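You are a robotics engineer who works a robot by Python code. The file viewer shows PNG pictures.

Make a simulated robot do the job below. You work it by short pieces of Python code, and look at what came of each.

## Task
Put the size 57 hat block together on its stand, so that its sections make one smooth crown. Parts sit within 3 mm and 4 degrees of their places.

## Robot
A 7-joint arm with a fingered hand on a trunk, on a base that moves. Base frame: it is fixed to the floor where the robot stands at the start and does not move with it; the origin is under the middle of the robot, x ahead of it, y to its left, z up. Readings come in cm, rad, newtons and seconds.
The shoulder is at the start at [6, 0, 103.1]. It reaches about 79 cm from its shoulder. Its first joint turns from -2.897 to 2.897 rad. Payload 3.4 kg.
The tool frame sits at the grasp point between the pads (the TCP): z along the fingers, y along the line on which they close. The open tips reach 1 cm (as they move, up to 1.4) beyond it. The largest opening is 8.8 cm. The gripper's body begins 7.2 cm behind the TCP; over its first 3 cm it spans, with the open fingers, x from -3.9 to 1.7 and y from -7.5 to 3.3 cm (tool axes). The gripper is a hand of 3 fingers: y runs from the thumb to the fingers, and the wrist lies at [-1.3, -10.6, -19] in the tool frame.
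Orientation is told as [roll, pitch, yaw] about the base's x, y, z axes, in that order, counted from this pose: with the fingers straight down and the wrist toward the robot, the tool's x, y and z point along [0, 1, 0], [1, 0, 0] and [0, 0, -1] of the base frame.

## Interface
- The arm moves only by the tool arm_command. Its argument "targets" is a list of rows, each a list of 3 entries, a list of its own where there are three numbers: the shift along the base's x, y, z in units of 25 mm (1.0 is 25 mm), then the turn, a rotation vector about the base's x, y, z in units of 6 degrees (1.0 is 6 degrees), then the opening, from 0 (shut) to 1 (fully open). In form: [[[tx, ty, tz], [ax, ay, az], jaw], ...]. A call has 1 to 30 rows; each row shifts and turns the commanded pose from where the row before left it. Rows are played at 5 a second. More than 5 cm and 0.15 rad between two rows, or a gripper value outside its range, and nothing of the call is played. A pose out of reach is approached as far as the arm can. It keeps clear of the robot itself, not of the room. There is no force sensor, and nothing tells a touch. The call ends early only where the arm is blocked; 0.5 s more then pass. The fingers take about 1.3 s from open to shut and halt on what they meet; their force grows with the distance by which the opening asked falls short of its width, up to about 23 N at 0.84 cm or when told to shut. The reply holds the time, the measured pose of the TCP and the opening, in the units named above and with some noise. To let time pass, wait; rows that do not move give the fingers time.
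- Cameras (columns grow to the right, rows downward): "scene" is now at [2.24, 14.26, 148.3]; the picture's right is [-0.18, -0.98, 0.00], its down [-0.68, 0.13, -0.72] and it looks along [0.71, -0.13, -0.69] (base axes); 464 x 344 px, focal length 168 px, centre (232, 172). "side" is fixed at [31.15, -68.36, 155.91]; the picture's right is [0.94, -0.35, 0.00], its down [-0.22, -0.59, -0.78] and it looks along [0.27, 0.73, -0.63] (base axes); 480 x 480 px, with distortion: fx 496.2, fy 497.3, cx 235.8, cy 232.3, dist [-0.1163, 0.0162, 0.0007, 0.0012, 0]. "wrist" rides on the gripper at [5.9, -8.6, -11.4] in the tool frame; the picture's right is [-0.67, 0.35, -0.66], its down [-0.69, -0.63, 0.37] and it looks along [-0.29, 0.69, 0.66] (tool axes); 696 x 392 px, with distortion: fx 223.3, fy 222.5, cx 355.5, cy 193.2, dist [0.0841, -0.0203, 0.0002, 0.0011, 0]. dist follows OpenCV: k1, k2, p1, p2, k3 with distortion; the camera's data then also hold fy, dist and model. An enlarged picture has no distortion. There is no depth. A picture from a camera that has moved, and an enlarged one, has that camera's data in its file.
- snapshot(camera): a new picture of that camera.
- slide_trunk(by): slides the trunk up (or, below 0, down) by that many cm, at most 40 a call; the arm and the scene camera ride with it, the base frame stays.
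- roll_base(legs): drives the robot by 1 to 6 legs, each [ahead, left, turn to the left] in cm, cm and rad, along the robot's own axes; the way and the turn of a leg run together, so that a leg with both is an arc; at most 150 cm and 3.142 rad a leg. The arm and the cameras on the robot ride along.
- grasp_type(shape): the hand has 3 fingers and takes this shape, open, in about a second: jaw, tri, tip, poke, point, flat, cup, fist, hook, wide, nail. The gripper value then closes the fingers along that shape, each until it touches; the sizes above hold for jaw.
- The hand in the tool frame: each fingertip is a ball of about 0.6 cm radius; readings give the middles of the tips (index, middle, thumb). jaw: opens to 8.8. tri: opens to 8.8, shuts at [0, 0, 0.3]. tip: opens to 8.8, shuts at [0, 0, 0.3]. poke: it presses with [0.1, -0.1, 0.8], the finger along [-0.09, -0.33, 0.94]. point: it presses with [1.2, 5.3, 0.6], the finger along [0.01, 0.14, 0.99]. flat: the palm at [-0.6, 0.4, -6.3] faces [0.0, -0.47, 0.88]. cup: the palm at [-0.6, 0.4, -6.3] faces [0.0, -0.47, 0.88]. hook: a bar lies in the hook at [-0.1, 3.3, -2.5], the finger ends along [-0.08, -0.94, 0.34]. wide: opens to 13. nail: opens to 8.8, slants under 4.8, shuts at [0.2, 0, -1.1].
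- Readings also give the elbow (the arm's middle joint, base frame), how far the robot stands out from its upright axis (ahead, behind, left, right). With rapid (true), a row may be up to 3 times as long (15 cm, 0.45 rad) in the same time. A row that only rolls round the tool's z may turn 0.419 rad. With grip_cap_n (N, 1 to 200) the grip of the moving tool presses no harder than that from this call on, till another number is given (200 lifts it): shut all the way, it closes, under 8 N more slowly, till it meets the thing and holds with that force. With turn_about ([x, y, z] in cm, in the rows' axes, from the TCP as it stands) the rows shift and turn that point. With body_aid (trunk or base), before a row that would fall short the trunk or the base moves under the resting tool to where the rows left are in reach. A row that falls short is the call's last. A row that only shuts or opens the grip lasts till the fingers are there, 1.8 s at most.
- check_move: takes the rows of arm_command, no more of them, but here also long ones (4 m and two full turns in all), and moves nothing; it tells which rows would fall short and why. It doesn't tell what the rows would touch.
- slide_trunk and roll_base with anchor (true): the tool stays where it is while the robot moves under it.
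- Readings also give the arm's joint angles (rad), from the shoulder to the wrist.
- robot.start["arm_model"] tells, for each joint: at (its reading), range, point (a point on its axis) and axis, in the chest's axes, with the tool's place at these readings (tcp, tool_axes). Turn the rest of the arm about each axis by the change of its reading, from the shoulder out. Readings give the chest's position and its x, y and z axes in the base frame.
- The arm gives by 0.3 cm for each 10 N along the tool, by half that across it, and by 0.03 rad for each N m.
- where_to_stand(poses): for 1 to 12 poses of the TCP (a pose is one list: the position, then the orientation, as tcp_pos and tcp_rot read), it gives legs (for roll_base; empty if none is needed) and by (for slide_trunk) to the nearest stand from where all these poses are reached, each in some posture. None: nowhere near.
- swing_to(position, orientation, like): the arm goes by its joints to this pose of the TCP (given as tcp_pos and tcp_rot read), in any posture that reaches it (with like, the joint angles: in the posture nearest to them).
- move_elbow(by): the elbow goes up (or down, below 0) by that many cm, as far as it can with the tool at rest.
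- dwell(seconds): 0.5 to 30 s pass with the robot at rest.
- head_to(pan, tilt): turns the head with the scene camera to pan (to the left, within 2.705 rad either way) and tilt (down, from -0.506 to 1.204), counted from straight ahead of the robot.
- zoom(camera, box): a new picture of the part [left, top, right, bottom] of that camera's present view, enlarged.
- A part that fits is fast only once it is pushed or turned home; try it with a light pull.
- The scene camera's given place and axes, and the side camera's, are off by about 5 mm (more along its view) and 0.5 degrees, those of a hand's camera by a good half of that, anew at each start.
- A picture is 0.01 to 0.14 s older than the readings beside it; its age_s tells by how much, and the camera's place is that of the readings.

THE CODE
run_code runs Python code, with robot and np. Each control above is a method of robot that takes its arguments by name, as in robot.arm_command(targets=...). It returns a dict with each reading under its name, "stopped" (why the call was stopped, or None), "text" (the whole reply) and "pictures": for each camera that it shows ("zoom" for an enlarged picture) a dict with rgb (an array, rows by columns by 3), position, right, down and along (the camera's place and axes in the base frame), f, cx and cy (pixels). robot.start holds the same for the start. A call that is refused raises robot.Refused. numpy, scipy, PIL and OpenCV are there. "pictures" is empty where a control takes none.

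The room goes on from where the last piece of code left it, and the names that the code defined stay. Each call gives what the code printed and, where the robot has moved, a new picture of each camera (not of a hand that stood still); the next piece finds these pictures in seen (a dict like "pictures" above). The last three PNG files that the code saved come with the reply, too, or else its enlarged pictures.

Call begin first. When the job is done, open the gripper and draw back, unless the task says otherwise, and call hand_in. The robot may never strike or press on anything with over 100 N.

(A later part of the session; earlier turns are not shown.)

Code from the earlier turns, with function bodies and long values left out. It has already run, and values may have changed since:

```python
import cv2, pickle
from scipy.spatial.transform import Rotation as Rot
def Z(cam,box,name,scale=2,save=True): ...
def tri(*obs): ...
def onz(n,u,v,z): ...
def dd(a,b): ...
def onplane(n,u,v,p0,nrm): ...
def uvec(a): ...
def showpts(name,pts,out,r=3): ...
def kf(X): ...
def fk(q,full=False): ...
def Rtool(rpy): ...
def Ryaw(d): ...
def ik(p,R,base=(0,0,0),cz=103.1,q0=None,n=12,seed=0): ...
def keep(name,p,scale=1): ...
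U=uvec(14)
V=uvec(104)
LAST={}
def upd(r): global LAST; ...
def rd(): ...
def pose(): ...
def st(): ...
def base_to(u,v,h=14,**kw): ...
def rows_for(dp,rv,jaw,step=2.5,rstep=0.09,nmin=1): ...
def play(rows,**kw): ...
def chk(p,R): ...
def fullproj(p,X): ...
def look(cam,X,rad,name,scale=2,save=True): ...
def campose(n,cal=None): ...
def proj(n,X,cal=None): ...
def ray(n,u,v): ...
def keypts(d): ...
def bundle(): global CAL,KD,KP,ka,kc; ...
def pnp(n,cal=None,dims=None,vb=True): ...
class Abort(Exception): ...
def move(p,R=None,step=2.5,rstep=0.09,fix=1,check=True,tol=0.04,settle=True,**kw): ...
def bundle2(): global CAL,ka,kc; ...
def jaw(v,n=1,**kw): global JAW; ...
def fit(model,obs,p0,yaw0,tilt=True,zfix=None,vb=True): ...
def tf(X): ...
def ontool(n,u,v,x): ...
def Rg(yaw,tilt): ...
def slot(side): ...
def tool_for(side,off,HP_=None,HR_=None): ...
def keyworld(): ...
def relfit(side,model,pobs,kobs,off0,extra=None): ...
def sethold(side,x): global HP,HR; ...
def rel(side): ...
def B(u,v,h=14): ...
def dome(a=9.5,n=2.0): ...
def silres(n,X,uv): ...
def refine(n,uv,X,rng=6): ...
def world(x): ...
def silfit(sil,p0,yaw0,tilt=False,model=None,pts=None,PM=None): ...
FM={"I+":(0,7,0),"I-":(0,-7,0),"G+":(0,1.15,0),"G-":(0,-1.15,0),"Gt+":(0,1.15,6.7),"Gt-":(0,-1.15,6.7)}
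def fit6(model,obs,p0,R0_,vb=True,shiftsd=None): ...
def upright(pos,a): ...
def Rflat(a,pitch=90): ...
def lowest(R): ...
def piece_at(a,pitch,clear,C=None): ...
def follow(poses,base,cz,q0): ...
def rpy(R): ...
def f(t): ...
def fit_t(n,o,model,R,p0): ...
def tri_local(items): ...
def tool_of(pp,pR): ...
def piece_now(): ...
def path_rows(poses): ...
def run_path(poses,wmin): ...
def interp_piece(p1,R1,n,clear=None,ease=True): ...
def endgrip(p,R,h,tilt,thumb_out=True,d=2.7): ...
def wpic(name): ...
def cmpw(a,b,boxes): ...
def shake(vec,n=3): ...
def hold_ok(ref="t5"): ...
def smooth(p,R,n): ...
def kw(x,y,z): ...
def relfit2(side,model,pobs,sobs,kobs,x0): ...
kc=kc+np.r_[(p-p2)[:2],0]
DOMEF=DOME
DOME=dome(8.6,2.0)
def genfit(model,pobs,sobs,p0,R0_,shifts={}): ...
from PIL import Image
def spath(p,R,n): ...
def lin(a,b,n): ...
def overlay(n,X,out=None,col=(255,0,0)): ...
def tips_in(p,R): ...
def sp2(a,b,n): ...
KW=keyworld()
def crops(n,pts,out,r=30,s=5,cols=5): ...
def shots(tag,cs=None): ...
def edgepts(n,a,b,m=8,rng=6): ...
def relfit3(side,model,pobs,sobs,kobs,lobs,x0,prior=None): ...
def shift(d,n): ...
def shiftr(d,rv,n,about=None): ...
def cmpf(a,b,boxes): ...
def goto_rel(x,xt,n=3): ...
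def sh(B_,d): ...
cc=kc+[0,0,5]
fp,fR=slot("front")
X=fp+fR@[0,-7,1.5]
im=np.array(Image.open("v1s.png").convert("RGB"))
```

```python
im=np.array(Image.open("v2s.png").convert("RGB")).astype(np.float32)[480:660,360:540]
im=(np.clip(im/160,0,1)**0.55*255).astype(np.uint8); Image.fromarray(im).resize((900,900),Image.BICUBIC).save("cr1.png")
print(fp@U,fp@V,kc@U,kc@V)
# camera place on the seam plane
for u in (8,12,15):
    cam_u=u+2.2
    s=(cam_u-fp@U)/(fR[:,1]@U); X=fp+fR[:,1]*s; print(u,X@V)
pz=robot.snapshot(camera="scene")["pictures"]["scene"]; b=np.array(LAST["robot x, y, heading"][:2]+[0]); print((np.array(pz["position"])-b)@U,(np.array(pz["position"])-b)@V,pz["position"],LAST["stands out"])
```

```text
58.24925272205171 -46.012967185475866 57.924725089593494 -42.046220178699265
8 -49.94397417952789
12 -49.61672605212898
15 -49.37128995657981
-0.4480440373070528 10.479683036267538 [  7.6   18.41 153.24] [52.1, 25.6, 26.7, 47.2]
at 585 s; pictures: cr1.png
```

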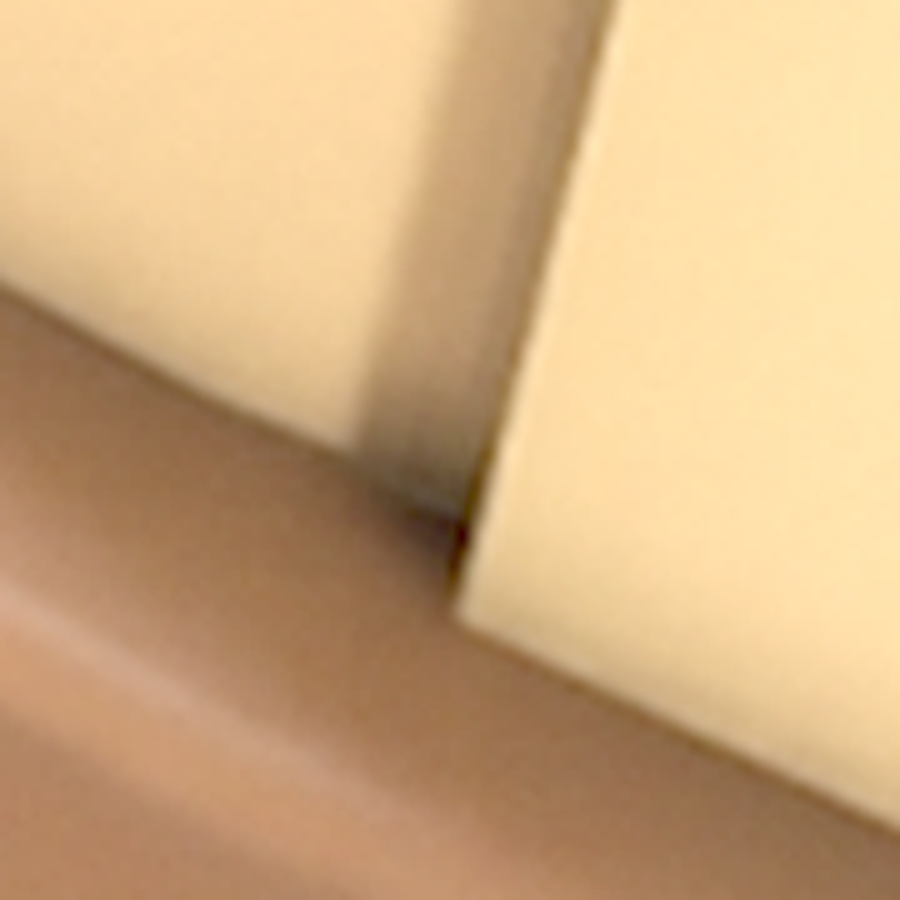

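```python
r=upd(robot.grasp_type(shape="poke")); print(r["text"][:600]); rd(); print(LAST["fingertips"],LAST["gripper_width"])
m=DOMEF[(np.abs(DOMEF[:,2]-3.21)<0.05)&(DOMEF[:,1]<0)]; print(m[:10].round(2))
```

```text
clock: 586.3
tcp_pos: [64.27, -21.01, 107.49]
tcp_rot: [0.022, -0.096, -1.277]
gripper_width: 0.0
shape: poke
fingertips: [[0.14, 0.46, 0.49], [-0.67, -0.34, -3.65], [0.92, 0.17, -3.17]]
joint angles: [0.265, 0.607, -0.62, 1.276, -0.232, 0.813, 0.946]
elbow: [33.07, 7.59, 128.49]
trunk travel left (down, up): [-56.0, 3.0]
robot x, y, heading: [10.57, 8.35, 0.245]
stands out: [52.1, 25.6, 26.7, 45.2]
chest position: [10.28, 8.49, 108.69]
chest axes: [[0.9699, 0.2435, 0.0002], [-0.2435, 0.9699, 0.0], [-0.0002, 0.0, 1.0]]
head pan, tilt: [-0.75, 0.85]
[[0.21, 0.04, 0.29], [-0.56, -0.32, -3.95], [0.54, -0.15, -3.4]] 0.0
[[-0.   -6.93  3.21]
 [ 0.49 -6.74  3.21]
 [ 0.96 -6.52  3.21]
 [ 1.41 -6.29  3.21]
 [ 1.85 -6.03  3.21]
 [ 2.27 -5.75  3.21]
 [ 2.67 -5.46  3.21]
 [ 3.05 -5.15  3.21]
 [ 3.4  -4.82  3.21]
 [ 3.73 -4.47  3.21]]
at 587 s; pictures: scene, wrist, side
```

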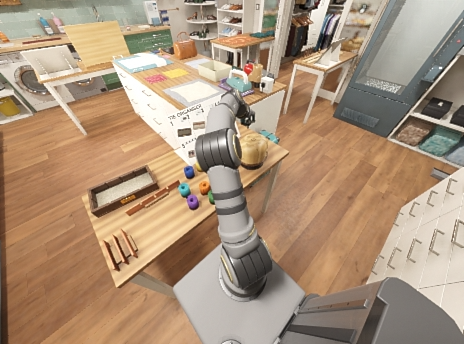

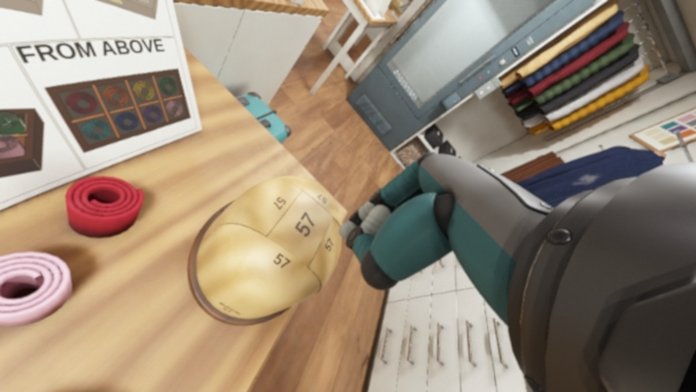

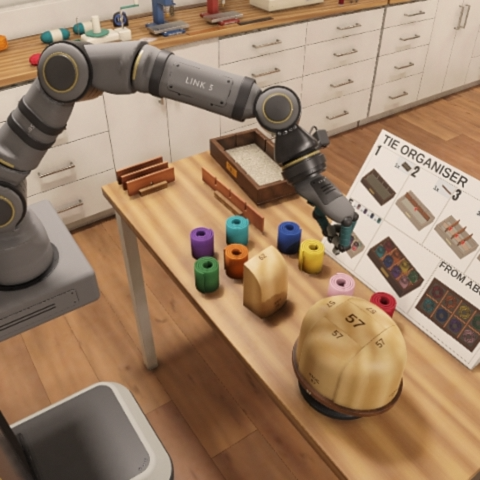

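```python
JAW=1.0
nrm=np.array([0.5,-0.866,0]); cp=np.array([1.63,-6.16-0.19,3.2]); ballF=cp+0.6*nrm
ball=fp+fR@ballF; TIP=np.array([0.17,0.1,0.3]); PD=fR[:,1]
def poke_pose(back,yaw,tilt,up=0):
    R=Rg(yaw,tilt); return ball-PD*back+[0,0,up]-R@TIP,R
for (u,v) in [(12,5.5),(8,-10),(5,-20),(0,-30),(-3,-45)]:
    for yaw in (0,18):
        p,R=poke_pose(0,yaw,-40)
        s=ik(p,R,B(u,v),108.7,q0=LAST["joint angles"],n=5)
        print(u,v,yaw,[(round(a,2),b.round(2).tolist(),c.round(0).tolist()) for a,b,c in s[:2]])
print(R@[-1.3,-10.6,-19],R@[5.9,-8.6,-11.4],R@[-0.09,-0.33,0.94])
```

```text
12 5.5 0 [(0.82, [1.27, 1.24, -0.08, 1.01, -1.37, -1.08, 0.92], [13.0, -25.0, 5.0]), (0.82, [1.27, 1.24, -0.08, 1.01, -1.37, -1.08, 0.92], [13.0, -25.0, 5.0])]
12 5.5 18 []
8 -10 0 [(0.74, [1.28, 0.86, 0.19, 1.82, -1.09, -0.97, 0.34], [13.0, -21.0, 14.0]), (0.74, [1.28, 0.86, 0.19, 1.82, -1.09, -0.97, 0.34], [13.0, -21.0, 14.0])]
8 -10 18 [(0.88, [1.28, 0.99, 0.13, 1.52, -1.53, -1.13, 0.64], [13.0, -23.0, 11.0]), (0.88, [1.28, 0.99, 0.13, 1.52, -1.53, -1.13, 0.64], [13.0, -23.0, 11.0])]
5 -20 0 [(0.44, [1.25, 0.77, 0.37, 2.12, -0.78, -0.97, 0.01], [14.0, -19.0, 16.0]), (0.44, [1.0, 0.73, 0.11, 2.12, -0.73, -1.08, 0.14], [17.0, -17.0, 17.0])]
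5 -20 18 [(0.66, [1.27, 0.85, 0.29, 1.9, -1.32, -1.0, 0.35], [13.0, -20.0, 15.0]), (0.66, [1.27, 0.85, 0.29, 1.9, -1.32, -1.0, 0.35], [13.0, -20.0, 15.0])]
0 -30 0 [(0.33, [1.12, 0.8, 0.57, 2.24, -0.37, -1.01, -0.31], [17.0, -18.0, 16.0]), (0.33, [0.59, 0.69, 0.05, 2.24, -0.32, -1.12, 0.04], [22.0, -11.0, 18.0])]
0 -30 18 [(0.48, [1.79, 1.44, 1.14, 2.09, 2.28, 0.3, 2.4], [3.0, -26.0, 2.0]), (0.48, [1.18, 0.82, 0.49, 2.09, -0.97, -0.89, 0.03], [16.0, -19.0, 15.0])]
-3 -45 0 [(0.29, [-0.59, 0.79, -0.56, 2.28, 0.33, -1.06, 0.32], [24.0, 10.0, 16.0]), (0.29, [-0.7, 0.84, -0.66, 2.28, 0.34, -1.03, 0.42], [24.0, 12.0, 15.0])]
-3 -45 18 [(0.31, [0.93, 0.86, 0.68, 2.26, -0.38, -0.99, -0.41], [21.0, -16.0, 15.0]), (0.31, [0.26, 0.68, 0.04, 2.26, -0.32, -1.14, 0.04], [24.0, -5.0, 18.0])]
[-18.94  -7.52   7.74] [-15.06   1.31   3.2 ] [ 0.36  0.02 -0.93]
at 587 s; pictures: none, as the robot has not moved
```

```python
base_to(8,-10); rd(); st()
hi=poke_pose(7,10,-40,up=16); pre=poke_pose(4,10,-40)
path=lin(pose(),hi,16)+lin(hi,pre,8)
F=follow(path,LAST["robot x, y, heading"],LAST["chest position"][2],LAST["joint angles"]); print(F[::3].round(2),F[-1].round(2))
print(robot.check_move(targets=path_rows(path))["text"])
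print([(round(p@U,1),round(p@V,1),round(p[2],1)) for p,R in path[::3]])
```

```text
base u,v,h 7.760115789584446 -9.880845253936638 14.381240657783662
tcp [63.94, -37.1, 107.3] rot deg [  1.26  -5.5  -73.17] w 0.0 q [0.265, 0.607, -0.62, 1.276, -0.232, 0.813, 0.946] elbow [32.64, -8.85, 128.53] base [9.92, -7.7, 0.251] cz 108.6
[[ 0.25  0.53 -0.62  1.41 -0.26  0.67  0.9   0.  ]
 [ 0.35  0.33 -0.53  1.71 -0.26  0.29  0.66  0.  ]
 [ 1.42  0.25  0.54  1.9  -0.1   0.02  0.1   0.  ]
 [ 2.18  0.63  1.33  1.97 -0.42 -0.02 -0.14  0.  ]
 [ 2.33  1.15  1.55  1.94 -0.62  0.19 -0.52  0.  ]
 [ 2.33  1.53  1.68  1.81 -0.58  0.54 -0.96  0.  ]
 [ 2.3   1.61  1.56  1.82 -0.56  0.46 -1.1   0.  ]
 [ 2.26  1.72  1.45  1.77 -0.55  0.42 -1.26  0.  ]] [ 2.23  1.81  1.4   1.72 -0.54  0.41 -1.37  0.  ]
every row is in reach
fingertips at the last pose, as now bent (base frame): [[57.8, -35.8, 89.3], [55.1, -37.2, 92.4], [55.2, -36.0, 92.0]]
[(np.float64(52.5), np.float64(-51.3), np.float64(107.2)), (np.float64(50.9), np.float64(-50.9), np.float64(106.8)), (np.float64(49.2), np.float64(-50.5), np.float64(106.5)), (np.float64(47.6), np.float64(-50.1), np.float64(106.1)), (np.float64(45.9), np.float64(-49.6), np.float64(105.8)), (np.float64(44.3), np.float64(-49.2), np.float64(105.4)), (np.float64(45.4), np.float64(-49.1), np.float64(99.4)), (np.float64(46.5), np.float64(-49.0), np.float64(93.4))]
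at 589 s; pictures: scene, wrist, side
```

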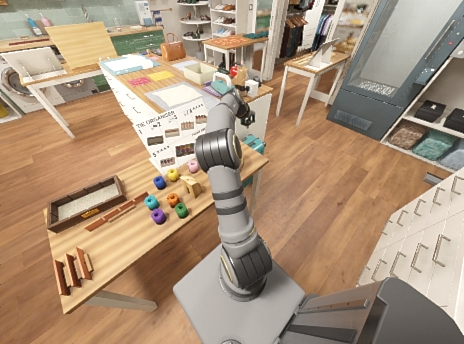

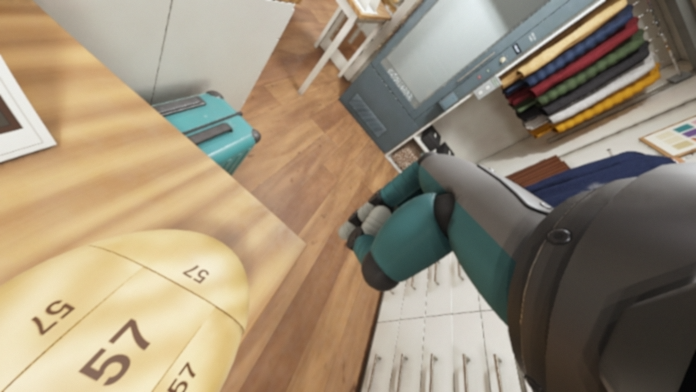

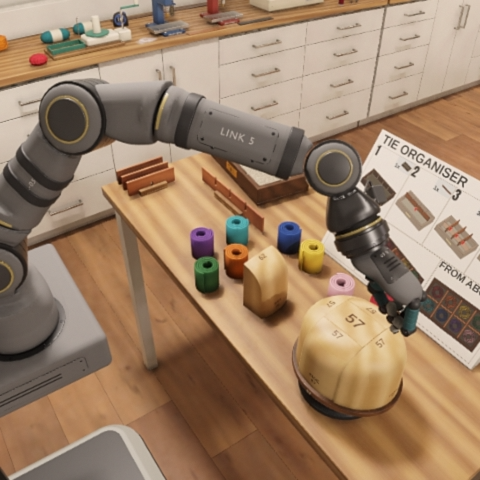

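```python
shiftr([0,0,4],[0,0,0],3); st()
hi=poke_pose(8,10,-40,up=21)
base=LAST["robot x, y, heading"]; cz=LAST["chest position"][2]
Fh=follow(lin(poke_pose(0,10,-40),hi,8),base,cz,[1.28,0.93,0.16,1.65,-1.35,-1.05,0.5]); print(Fh.round(2))
q1=Fh[-1,:7]; q0=np.array(LAST["joint angles"]); Rb=Rot.from_euler("z",base[2]).as_matrix(); o=np.array([base[0],base[1],cz])
for s in np.linspace(0,1,7):
    a,b,js=fk(q0+(q1-q0)*s,True); w=lambda X:(lambda Y:np.round([Y@U,Y@V,Y[2]],0))(Rb@X+o); print(w(a),w(js[3]),w(js[5]))
```

```text
tcp [64.0, -36.85, 111.39] rot deg [  1.26  -5.5  -73.17] w 0.0 q [0.29, 0.59, -0.609, 1.164, -0.213, 0.923, 0.892] elbow [32.5, -8.76, 128.95] base [9.92, -7.7, 0.251] cz 108.6
[[ 1.3   0.84  0.14  1.71 -1.38 -1.06  0.57  0.  ]
 [ 1.31  0.76  0.12  1.75 -1.4  -1.07  0.63  0.  ]
 [ 1.31  0.68  0.1   1.78 -1.43 -1.09  0.69  0.  ]
 [ 1.32  0.6   0.08  1.8  -1.46 -1.11  0.76  0.  ]
 [ 1.33  0.53  0.06  1.81 -1.5  -1.13  0.83  0.  ]
 [ 1.33  0.47  0.03  1.81 -1.54 -1.15  0.9   0.  ]
 [ 1.33  0.41  0.01  1.8  -1.57 -1.18  0.97  0.  ]
 [ 1.34  0.35 -0.01  1.78 -1.61 -1.2   1.05  0.  ]]
[ 54. -51. 111.] [ 29. -16. 129.] [ 51. -39. 129.]
[ 51. -59. 112.] [ 28. -19. 129.] [ 46. -43. 127.]
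[ 49. -64. 114.] [ 26. -20. 130.] [ 41. -47. 125.]
[ 48. -65. 114.] [ 23. -21. 130.] [ 36. -49. 123.]
[ 47. -62. 113.] [ 21. -22. 131.] [ 32. -50. 121.]
[ 46. -57. 112.] [ 19. -22. 131.] [ 27. -50. 120.]
[ 43. -49. 110.] [ 17. -22. 132.] [ 23. -49. 118.]
at 591 s; pictures: scene, wrist, side
```

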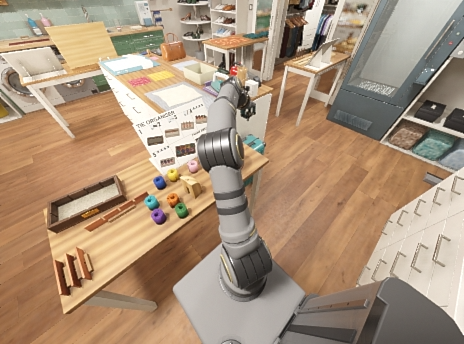

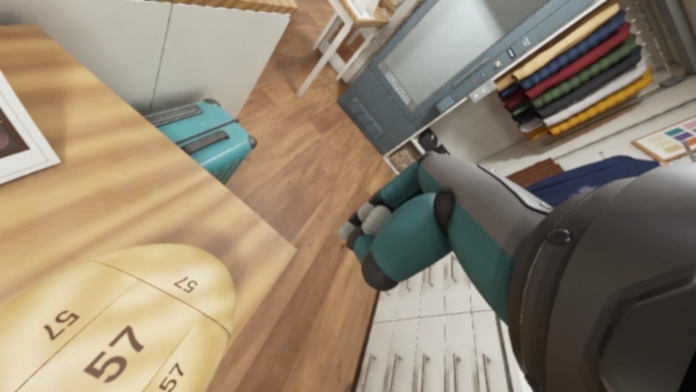

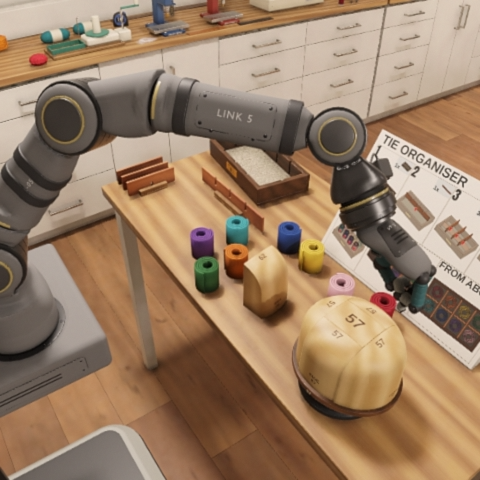

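```python
r=upd(robot.swing_to(position=[float(v) for v in hi[0]],orientation=rpy(hi[1]),like=[float(v) for v in q1])); rd(); st()
pre=poke_pose(3,10,-40); mid=poke_pose(6,10,-40,up=4)
run_path(lin(pose(),mid,8)+lin(mid,pre,4),-1); print(LAST["fingertips"])
r=upd(robot.head_to(pan=-0.8,tilt=0.9))
look("side",ball+[0,0,2.5],8,"w1s"); look("wrist",ball,6,"w1w"); look("scene",ball+[0,0,2],10,"w1c")
for n in ("w1s","w1w","w1c"): print(n,proj(n,np.array([fp+fR@[0.07,-7.19,0],fp+fR@cp,pose()[0]+pose()[1]@TIP,KW["B"]])).round(0).tolist())
```

```text
tcp [53.95, -37.3, 110.45] rot deg [  0.23 -39.99   9.97] w 0.0 q [1.286, 0.361, -0.065, 1.772, -1.595, -1.215, 1.054] elbow [21.87, -16.99, 131.91] base [9.92, -7.7, 0.251] cz 108.57
tcp [58.79, -35.94, 89.34] rot deg [  0.23 -39.99   9.97] w 0.0 q [1.246, 0.915, 0.026, 1.686, -1.342, -1.147, 0.538] elbow [28.13, -25.37, 122.05] base [9.92, -7.7, 0.251] cz 108.61
[[0.11, 0.0, 0.23], [-0.56, -0.32, -3.95], [0.5, -0.31, -3.52]]
w1s [[341.0, 602.0], [461.0, 536.0], [349.0, 669.0], [583.0, 135.0]]
w1w [[479.0, 470.0], [693.0, 367.0], [760.0, 497.0], [874.0, -31.0]]
w1c [[442.0, 509.0], [455.0, 389.0], [559.0, 435.0], [322.0, 183.0]]
at 599 s; pictures: scene, wrist, side, w1s.png, w1w.png, w1c.png
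```

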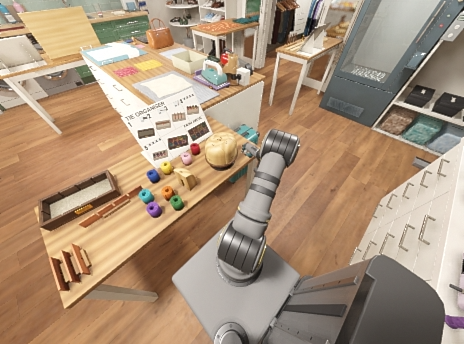

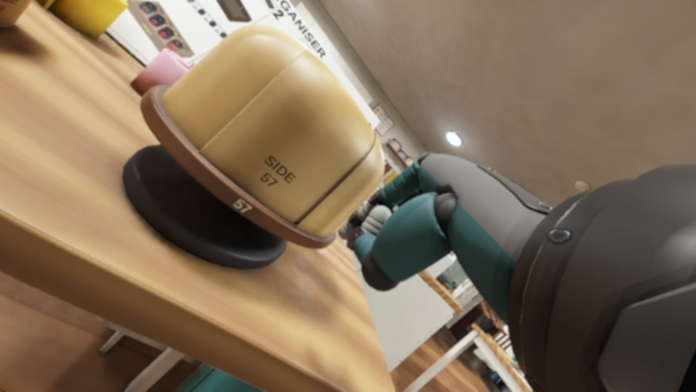

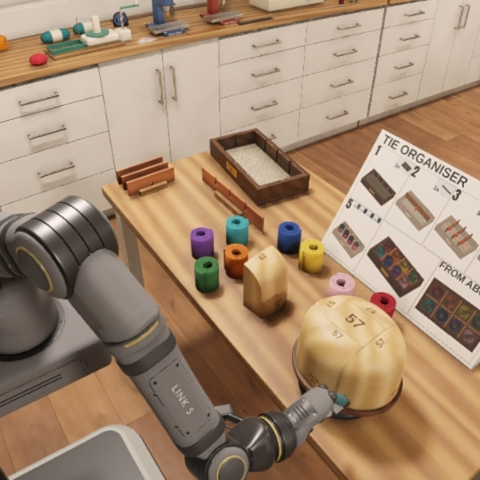

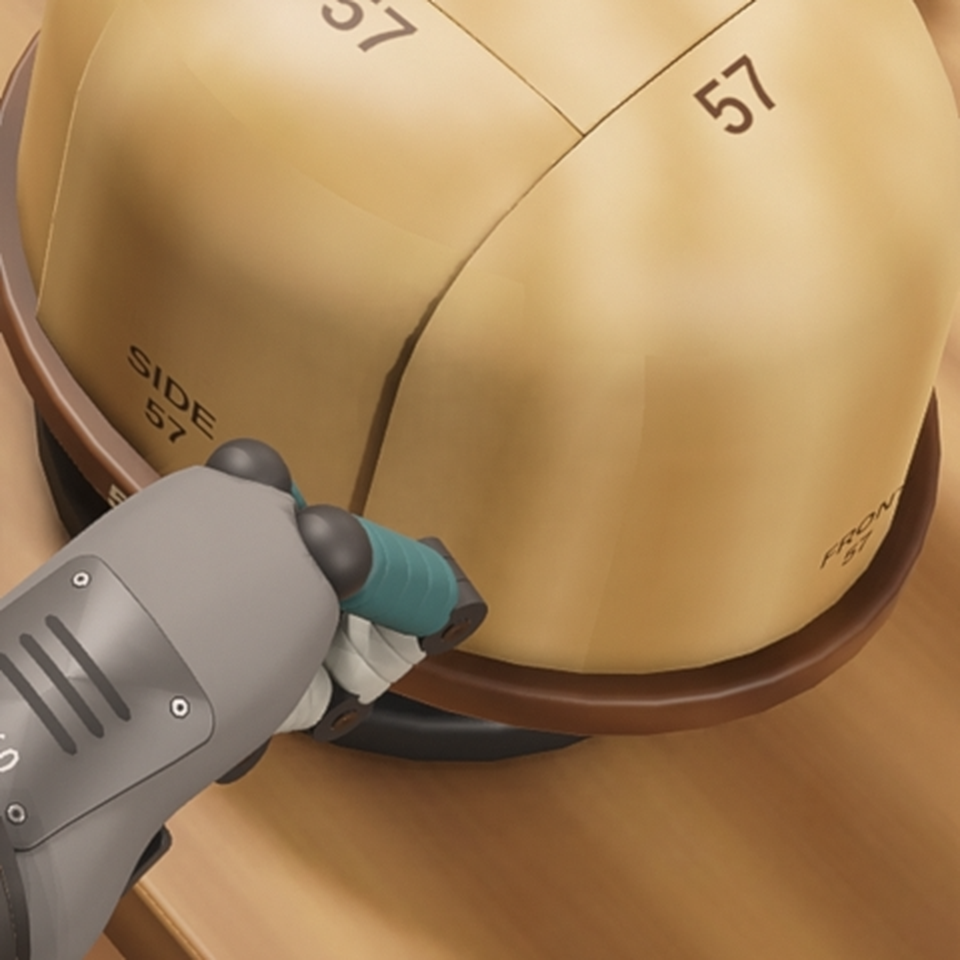

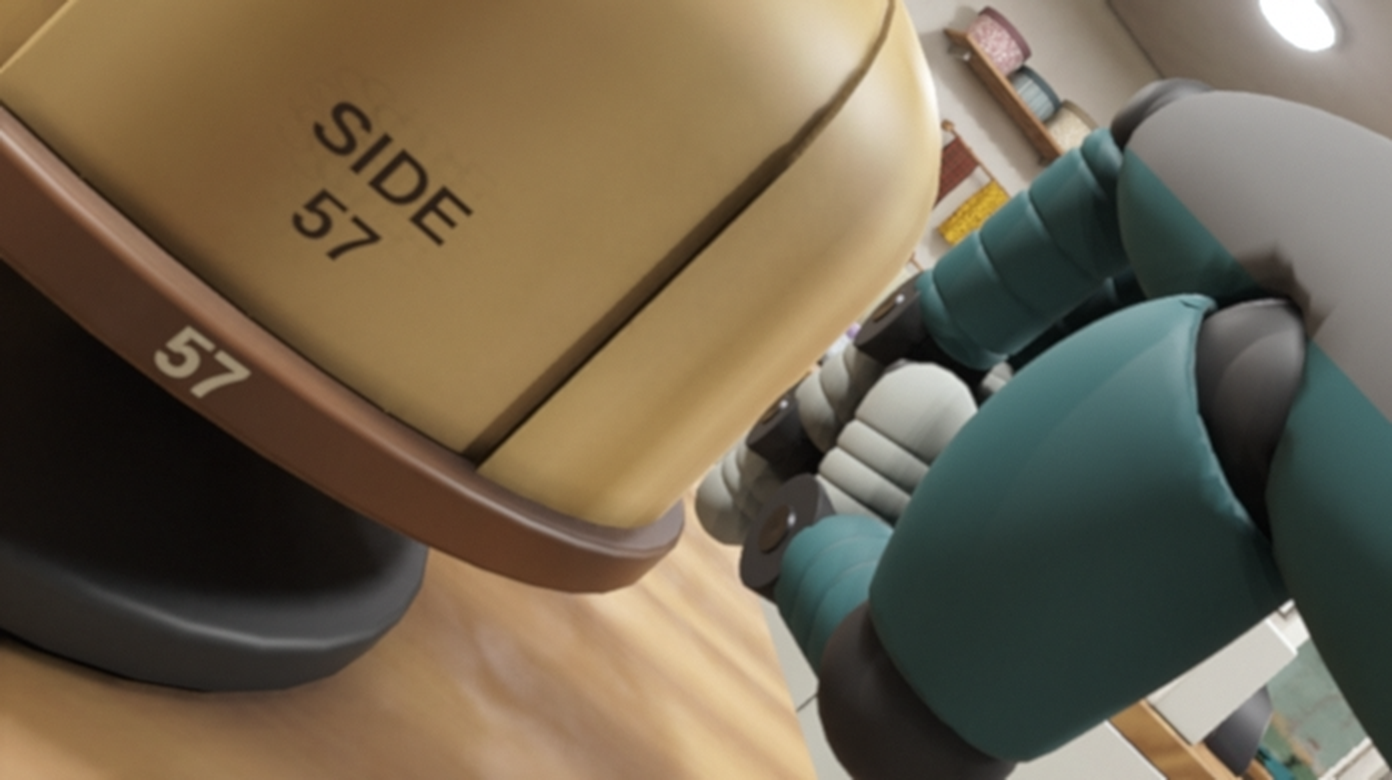

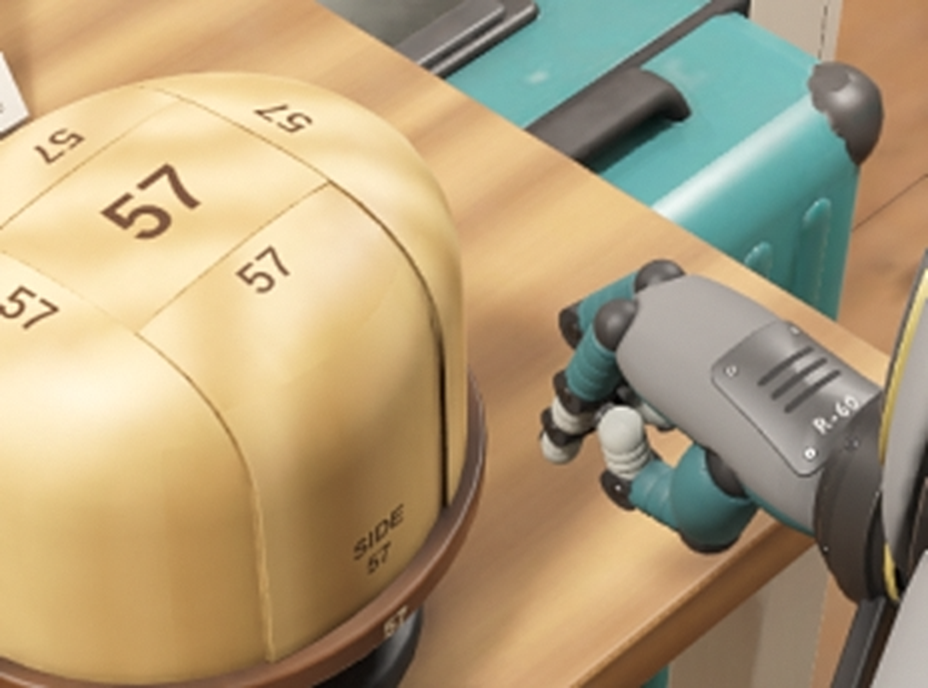

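```python
shiftr(PD*2.3,[0,0,0],4)
cS=kc+fR@[3,-2,7]
look("side",cS,9,"x0")
print({k:proj("x0",v).round(0).tolist() for k,v in {"key":kc+[0,0,10.3],"F57":fp+fR@[1.3,0,10.1],"near57":kc+fR@[0,-4.2,9.7],"FRONT":fp+fR@[5.6,0,2],"SIDE":kc+fR@[0,-7.7,2]}.items()})
look("wrist",ball,6,"x0w"); look("scene",ball+[0,0,2],7,"x0c")
```

```text
{'key': [[451.0, 223.0]], 'F57': [[667.0, 399.0]], 'near57': [[301.0, 350.0]], 'FRONT': [[768.0, 805.0]], 'SIDE': [[131.0, 687.0]]}
at 601 s; pictures: scene, wrist, side, x0.png, x0w.png, x0c.png
```

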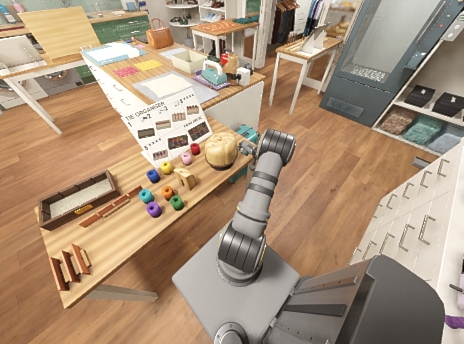

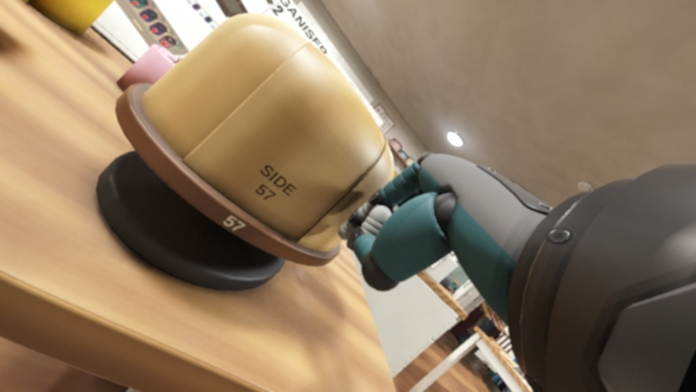

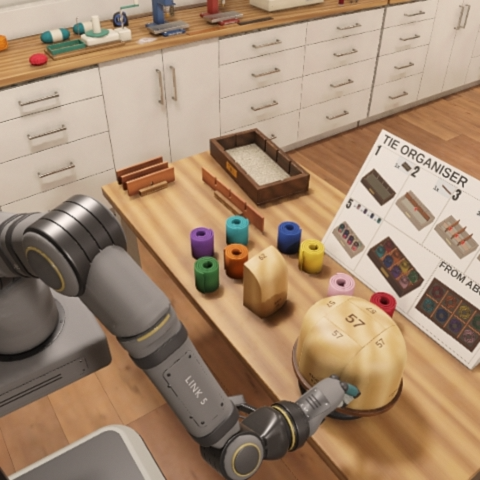

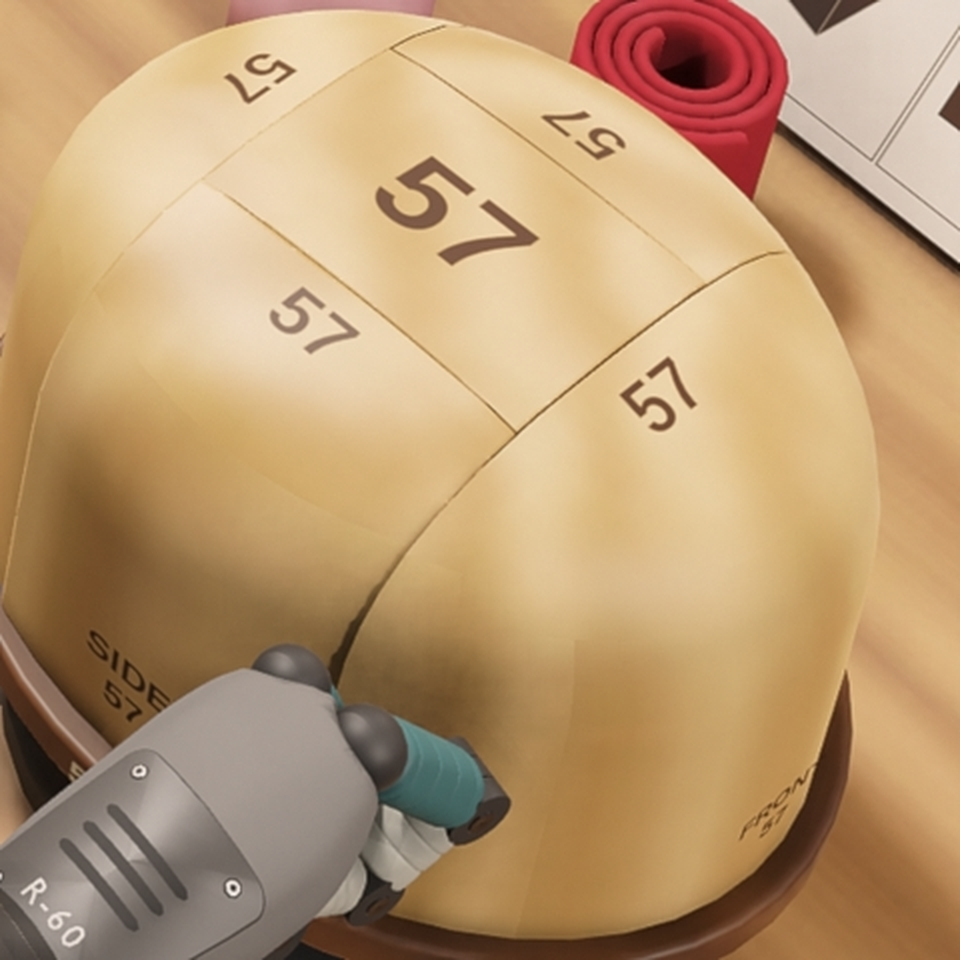

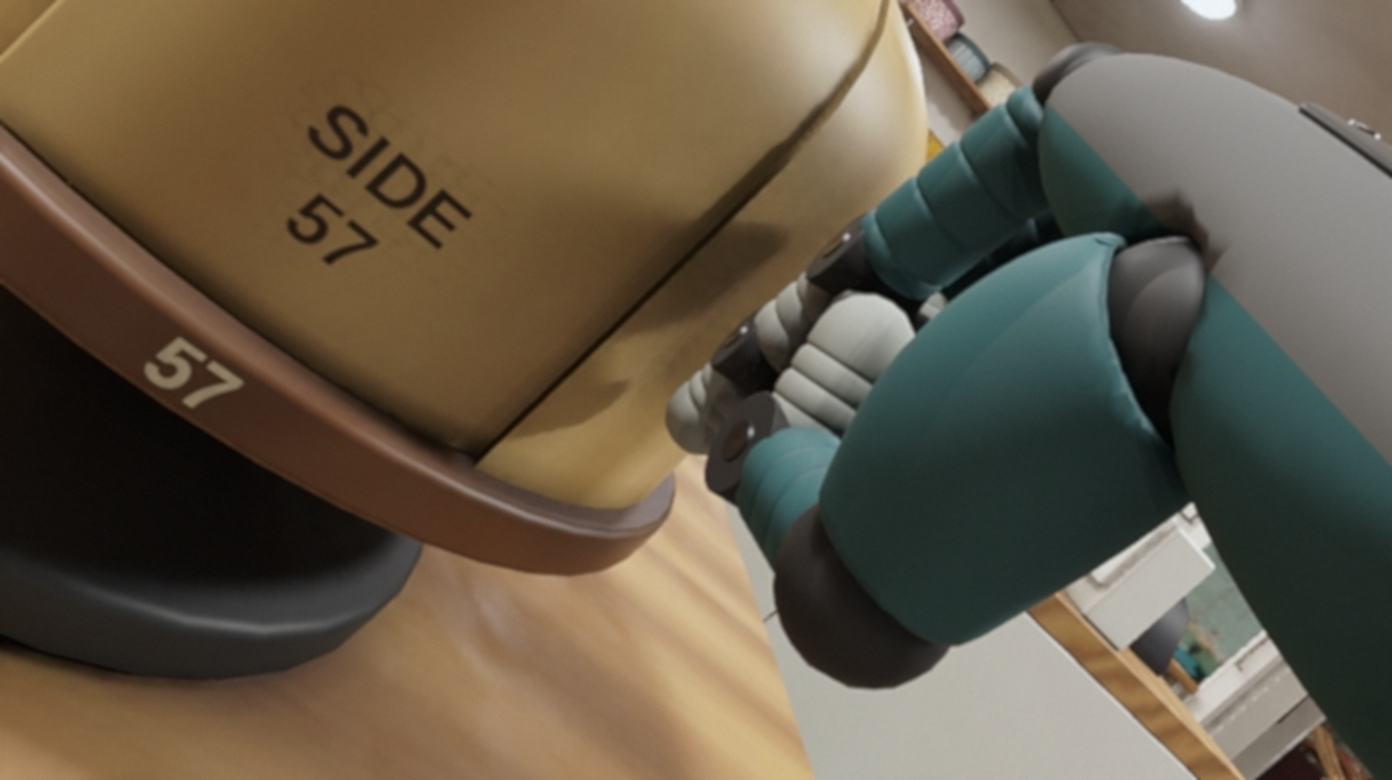

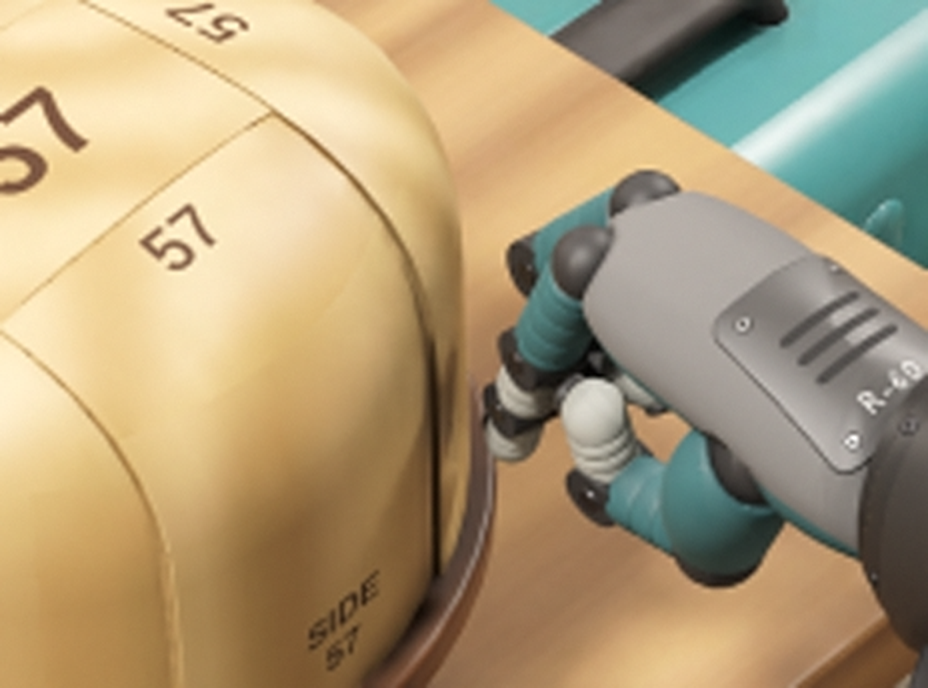

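```python
XB={"key":(370,150,545,270),"F57":(615,355,705,438),"near57":(265,285,365,360),"far57":(538,105,630,165),"back57":(220,50,300,108),"FRONT":(735,780,805,845)}
J=np.array([proj("x0",fp+fR@[1.3,0,10.1]+fR[:,i])[0]-proj("x0",fp+fR@[1.3,0,10.1])[0] for i in (0,1)]).T
def track(n="x1"):
    look("side",cS,9,n); d=cmpf("x0",n,XB); return {k:np.linalg.solve(J,v[:2]).round(2) for k,v in d.items()}
tot=0
for k in range(12):
    s=0.25 if k==0 else 0.12
    shiftr(PD*s,[0,0,0],1); tot+=s; d=track(); print(round(tot,2),{k:v.tolist() for k,v in d.items()},LAST["fingertips"][0])
    if d["F57"][1]>0.11 or np.linalg.norm(d["key"])>0.05: break
look("wrist",ball,6,"x1w"); look("scene",ball+[0,0,2],7,"x1c")
```

```text
0.25 {'key': [0.0, -0.0], 'F57': [0.0, -0.0], 'near57': [0.0, -0.0], 'far57': [0.01, 0.0], 'back57': [0.0, -0.0], 'FRONT': [0.0, -0.01]} [0.11, 0.0, 0.23]
0.37 {'key': [0.0, -0.0], 'F57': [0.0, -0.0], 'near57': [0.0, -0.0], 'far57': [-0.01, -0.0], 'back57': [0.0, -0.0], 'FRONT': [-0.0, 0.01]} [0.11, 0.0, 0.23]
0.49 {'key': [0.0, -0.0], 'F57': [0.0, -0.0], 'near57': [0.0, -0.0], 'far57': [-0.01, -0.0], 'back57': [0.0, -0.0], 'FRONT': [-0.0, 0.01]} [0.11, 0.0, 0.23]
0.61 {'key': [0.0, -0.0], 'F57': [0.0, -0.0], 'near57': [0.0, -0.0], 'far57': [-0.01, -0.0], 'back57': [0.0, -0.0], 'FRONT': [0.0, -0.01]} [0.11, 0.0, 0.23]
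0.73 {'key': [0.0, -0.0], 'F57': [-0.01, 0.0], 'near57': [0.0, -0.0], 'far57': [0.01, 0.0], 'back57': [0.0, -0.0], 'FRONT': [-0.01, -0.0]} [0.11, 0.0, 0.23]
0.85 {'key': [0.0, -0.0], 'F57': [-0.02, 0.07], 'near57': [0.0, -0.0], 'far57': [-0.01, -0.0], 'back57': [0.0, -0.0], 'FRONT': [-0.02, 0.07]} [0.19, -0.05, 0.19]
0.97 {'key': [0.0, -0.0], 'F57': [-0.02, 0.07], 'near57': [0.0, -0.0], 'far57': [0.01, 0.0], 'back57': [0.0, -0.0], 'FRONT': [-0.02, 0.07]} [0.33, -0.25, 0.11]
1.09 {'key': [0.0, -0.0], 'F57': [-0.02, 0.07], 'near57': [0.0, -0.0], 'far57': [0.01, 0.0], 'back57': [0.0, -0.0], 'FRONT': [-0.02, 0.07]} [0.33, -0.25, 0.11]
1.21 {'key': [-0.01, 0.0], 'F57': [-0.04, 0.09], 'near57': [-0.01, 0.01], 'far57': [-0.01, 0.0], 'back57': [-0.0, 0.01], 'FRONT': [-0.05, 0.08]} [0.14, -0.12, 0.25]
1.33 {'key': [-0.01, 0.0], 'F57': [-0.05, 0.09], 'near57': [-0.01, 0.01], 'far57': [-0.01, 0.0], 'back57': [-0.0, 0.01], 'FRONT': [-0.05, 0.08]} [0.14, -0.12, 0.25]
1.45 {'key': [-0.0, 0.0], 'F57': [-0.06, 0.1], 'near57': [-0.01, 0.01], 'far57': [-0.02, 0.0], 'back57': [-0.0, 0.01], 'FRONT': [-0.06, 0.1]} [0.16, -0.05, 0.18]
1.57 {'key': [-0.0, 0.01], 'F57': [-0.06, 0.1], 'near57': [-0.02, 0.01], 'far57': [-0.03, 0.0], 'back57': [-0.0, 0.01], 'FRONT': [-0.07, 0.1]} [0.16, -0.05, 0.18]
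at 614 s; pictures: scene, wrist, side, x1.png, x1w.png, x1c.png
```

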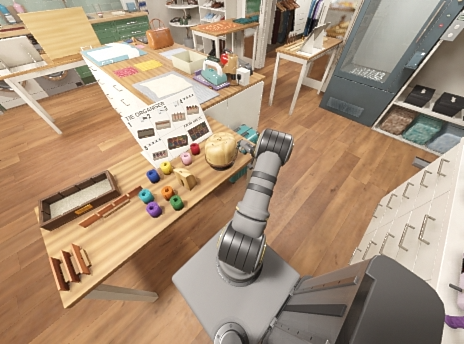

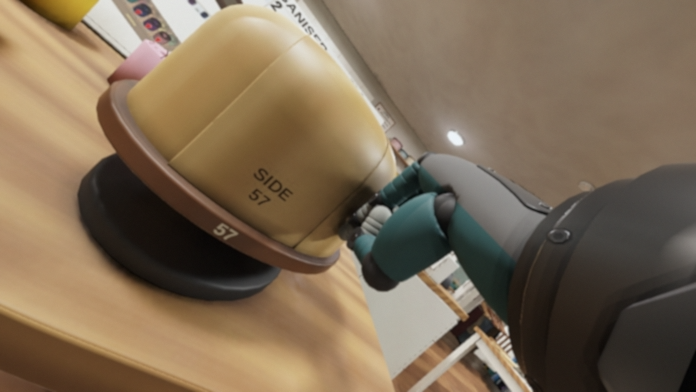

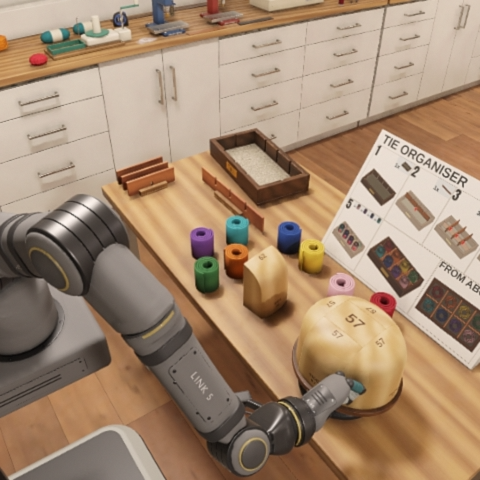

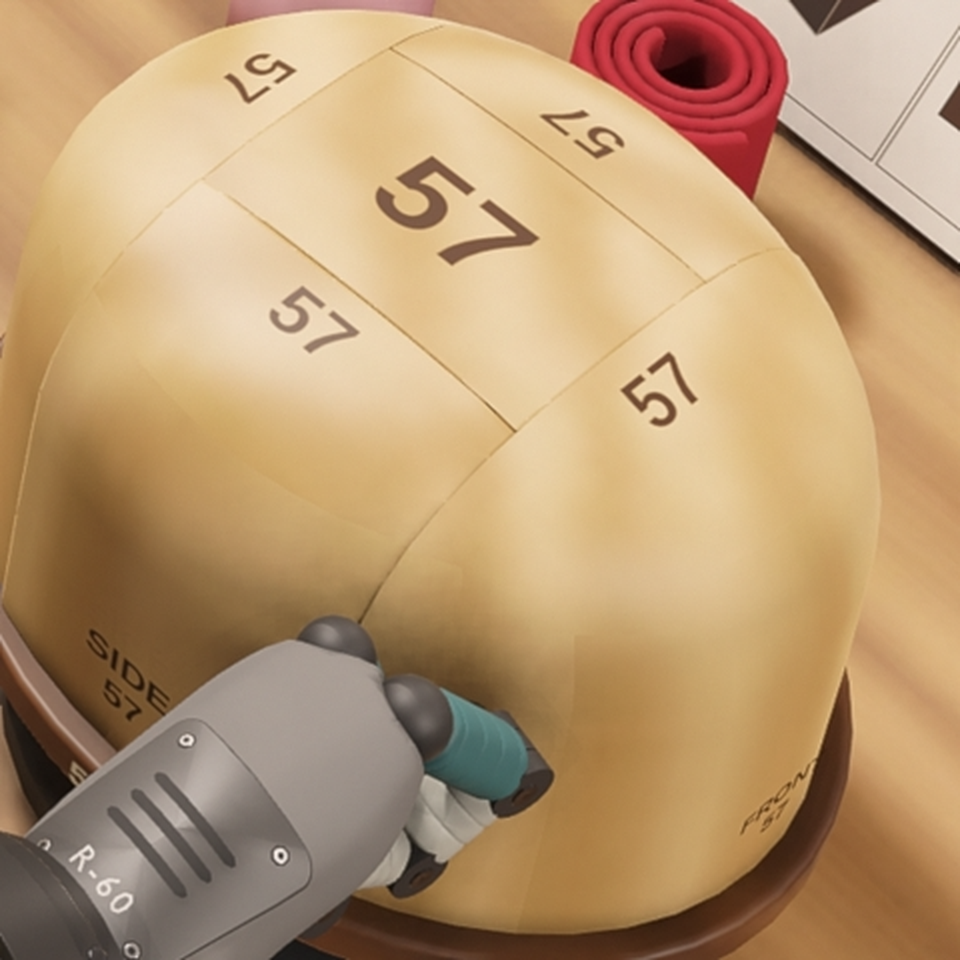

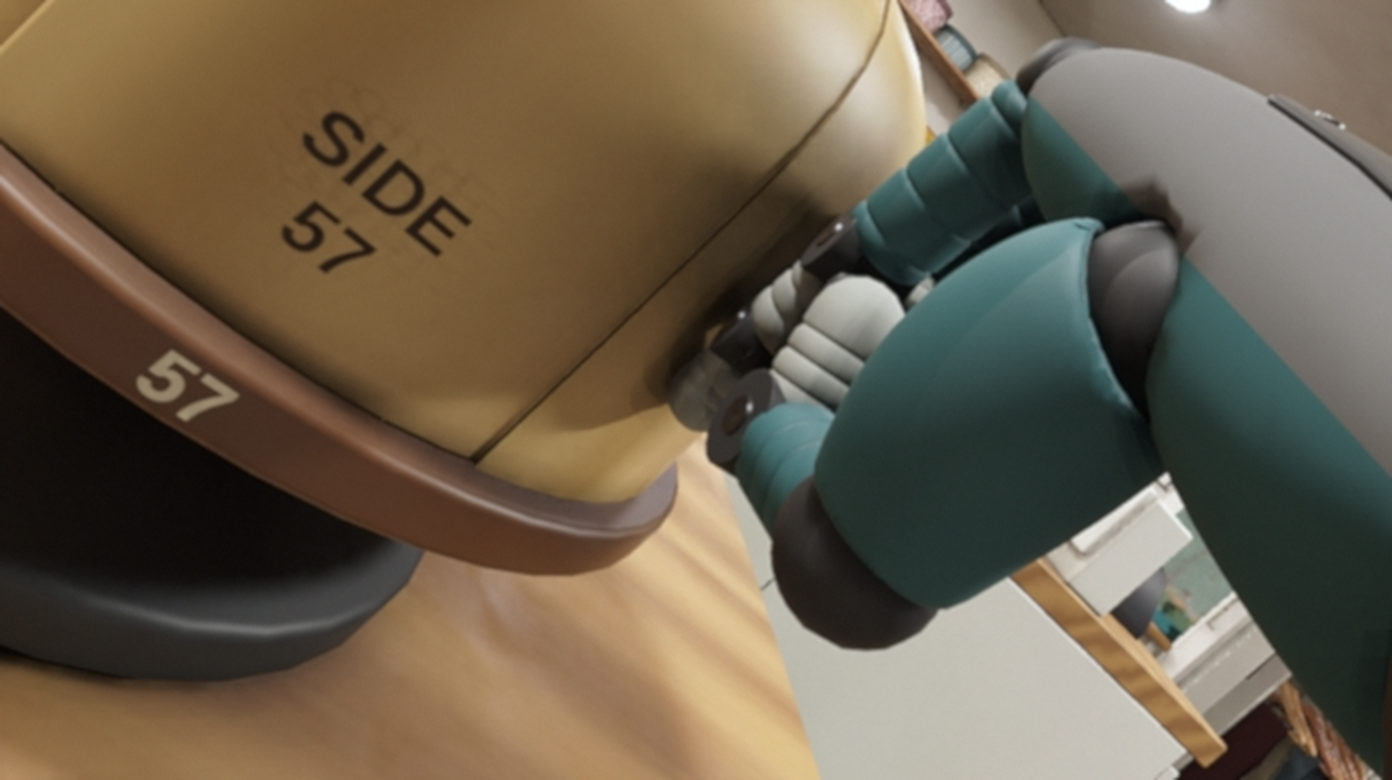

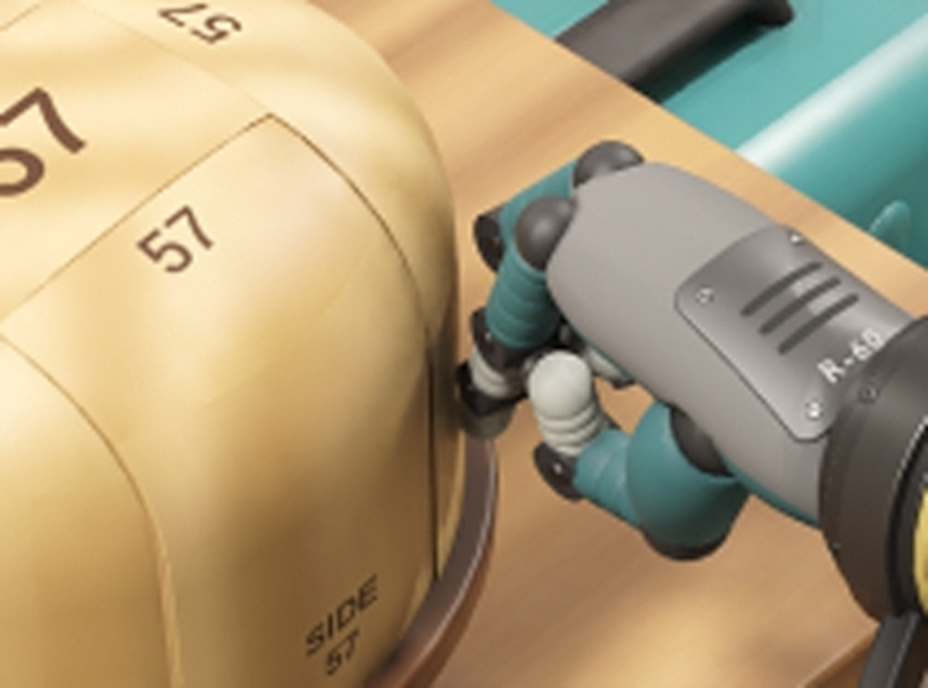

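```python
shiftr(-PD*1.5,[0,0,0],3); shiftr(-PD*4+[0,0,0],[0,0,0],3)
print({k:v.tolist() for k,v in track("x2").items()})
sp,sR=slot("back")
look("wrist",kc+fR@[0,-7,3],8,"y1w")
shiftr(-PD*2+[0,0,14],[0,0,0],6)
look("side",kc+[0,0,4],11.5,"y1s"); look("scene",kc+[0,0,4],11,"y1c")
```

```text
{'key': [-0.0, 0.01], 'F57': [-0.06, 0.1], 'near57': [-0.02, 0.01], 'far57': [-0.03, 0.0], 'back57': [-0.0, 0.01], 'FRONT': [-0.06, 0.1]}
at 620 s; pictures: scene, wrist, side, y1w.png, y1s.png, y1c.png
```

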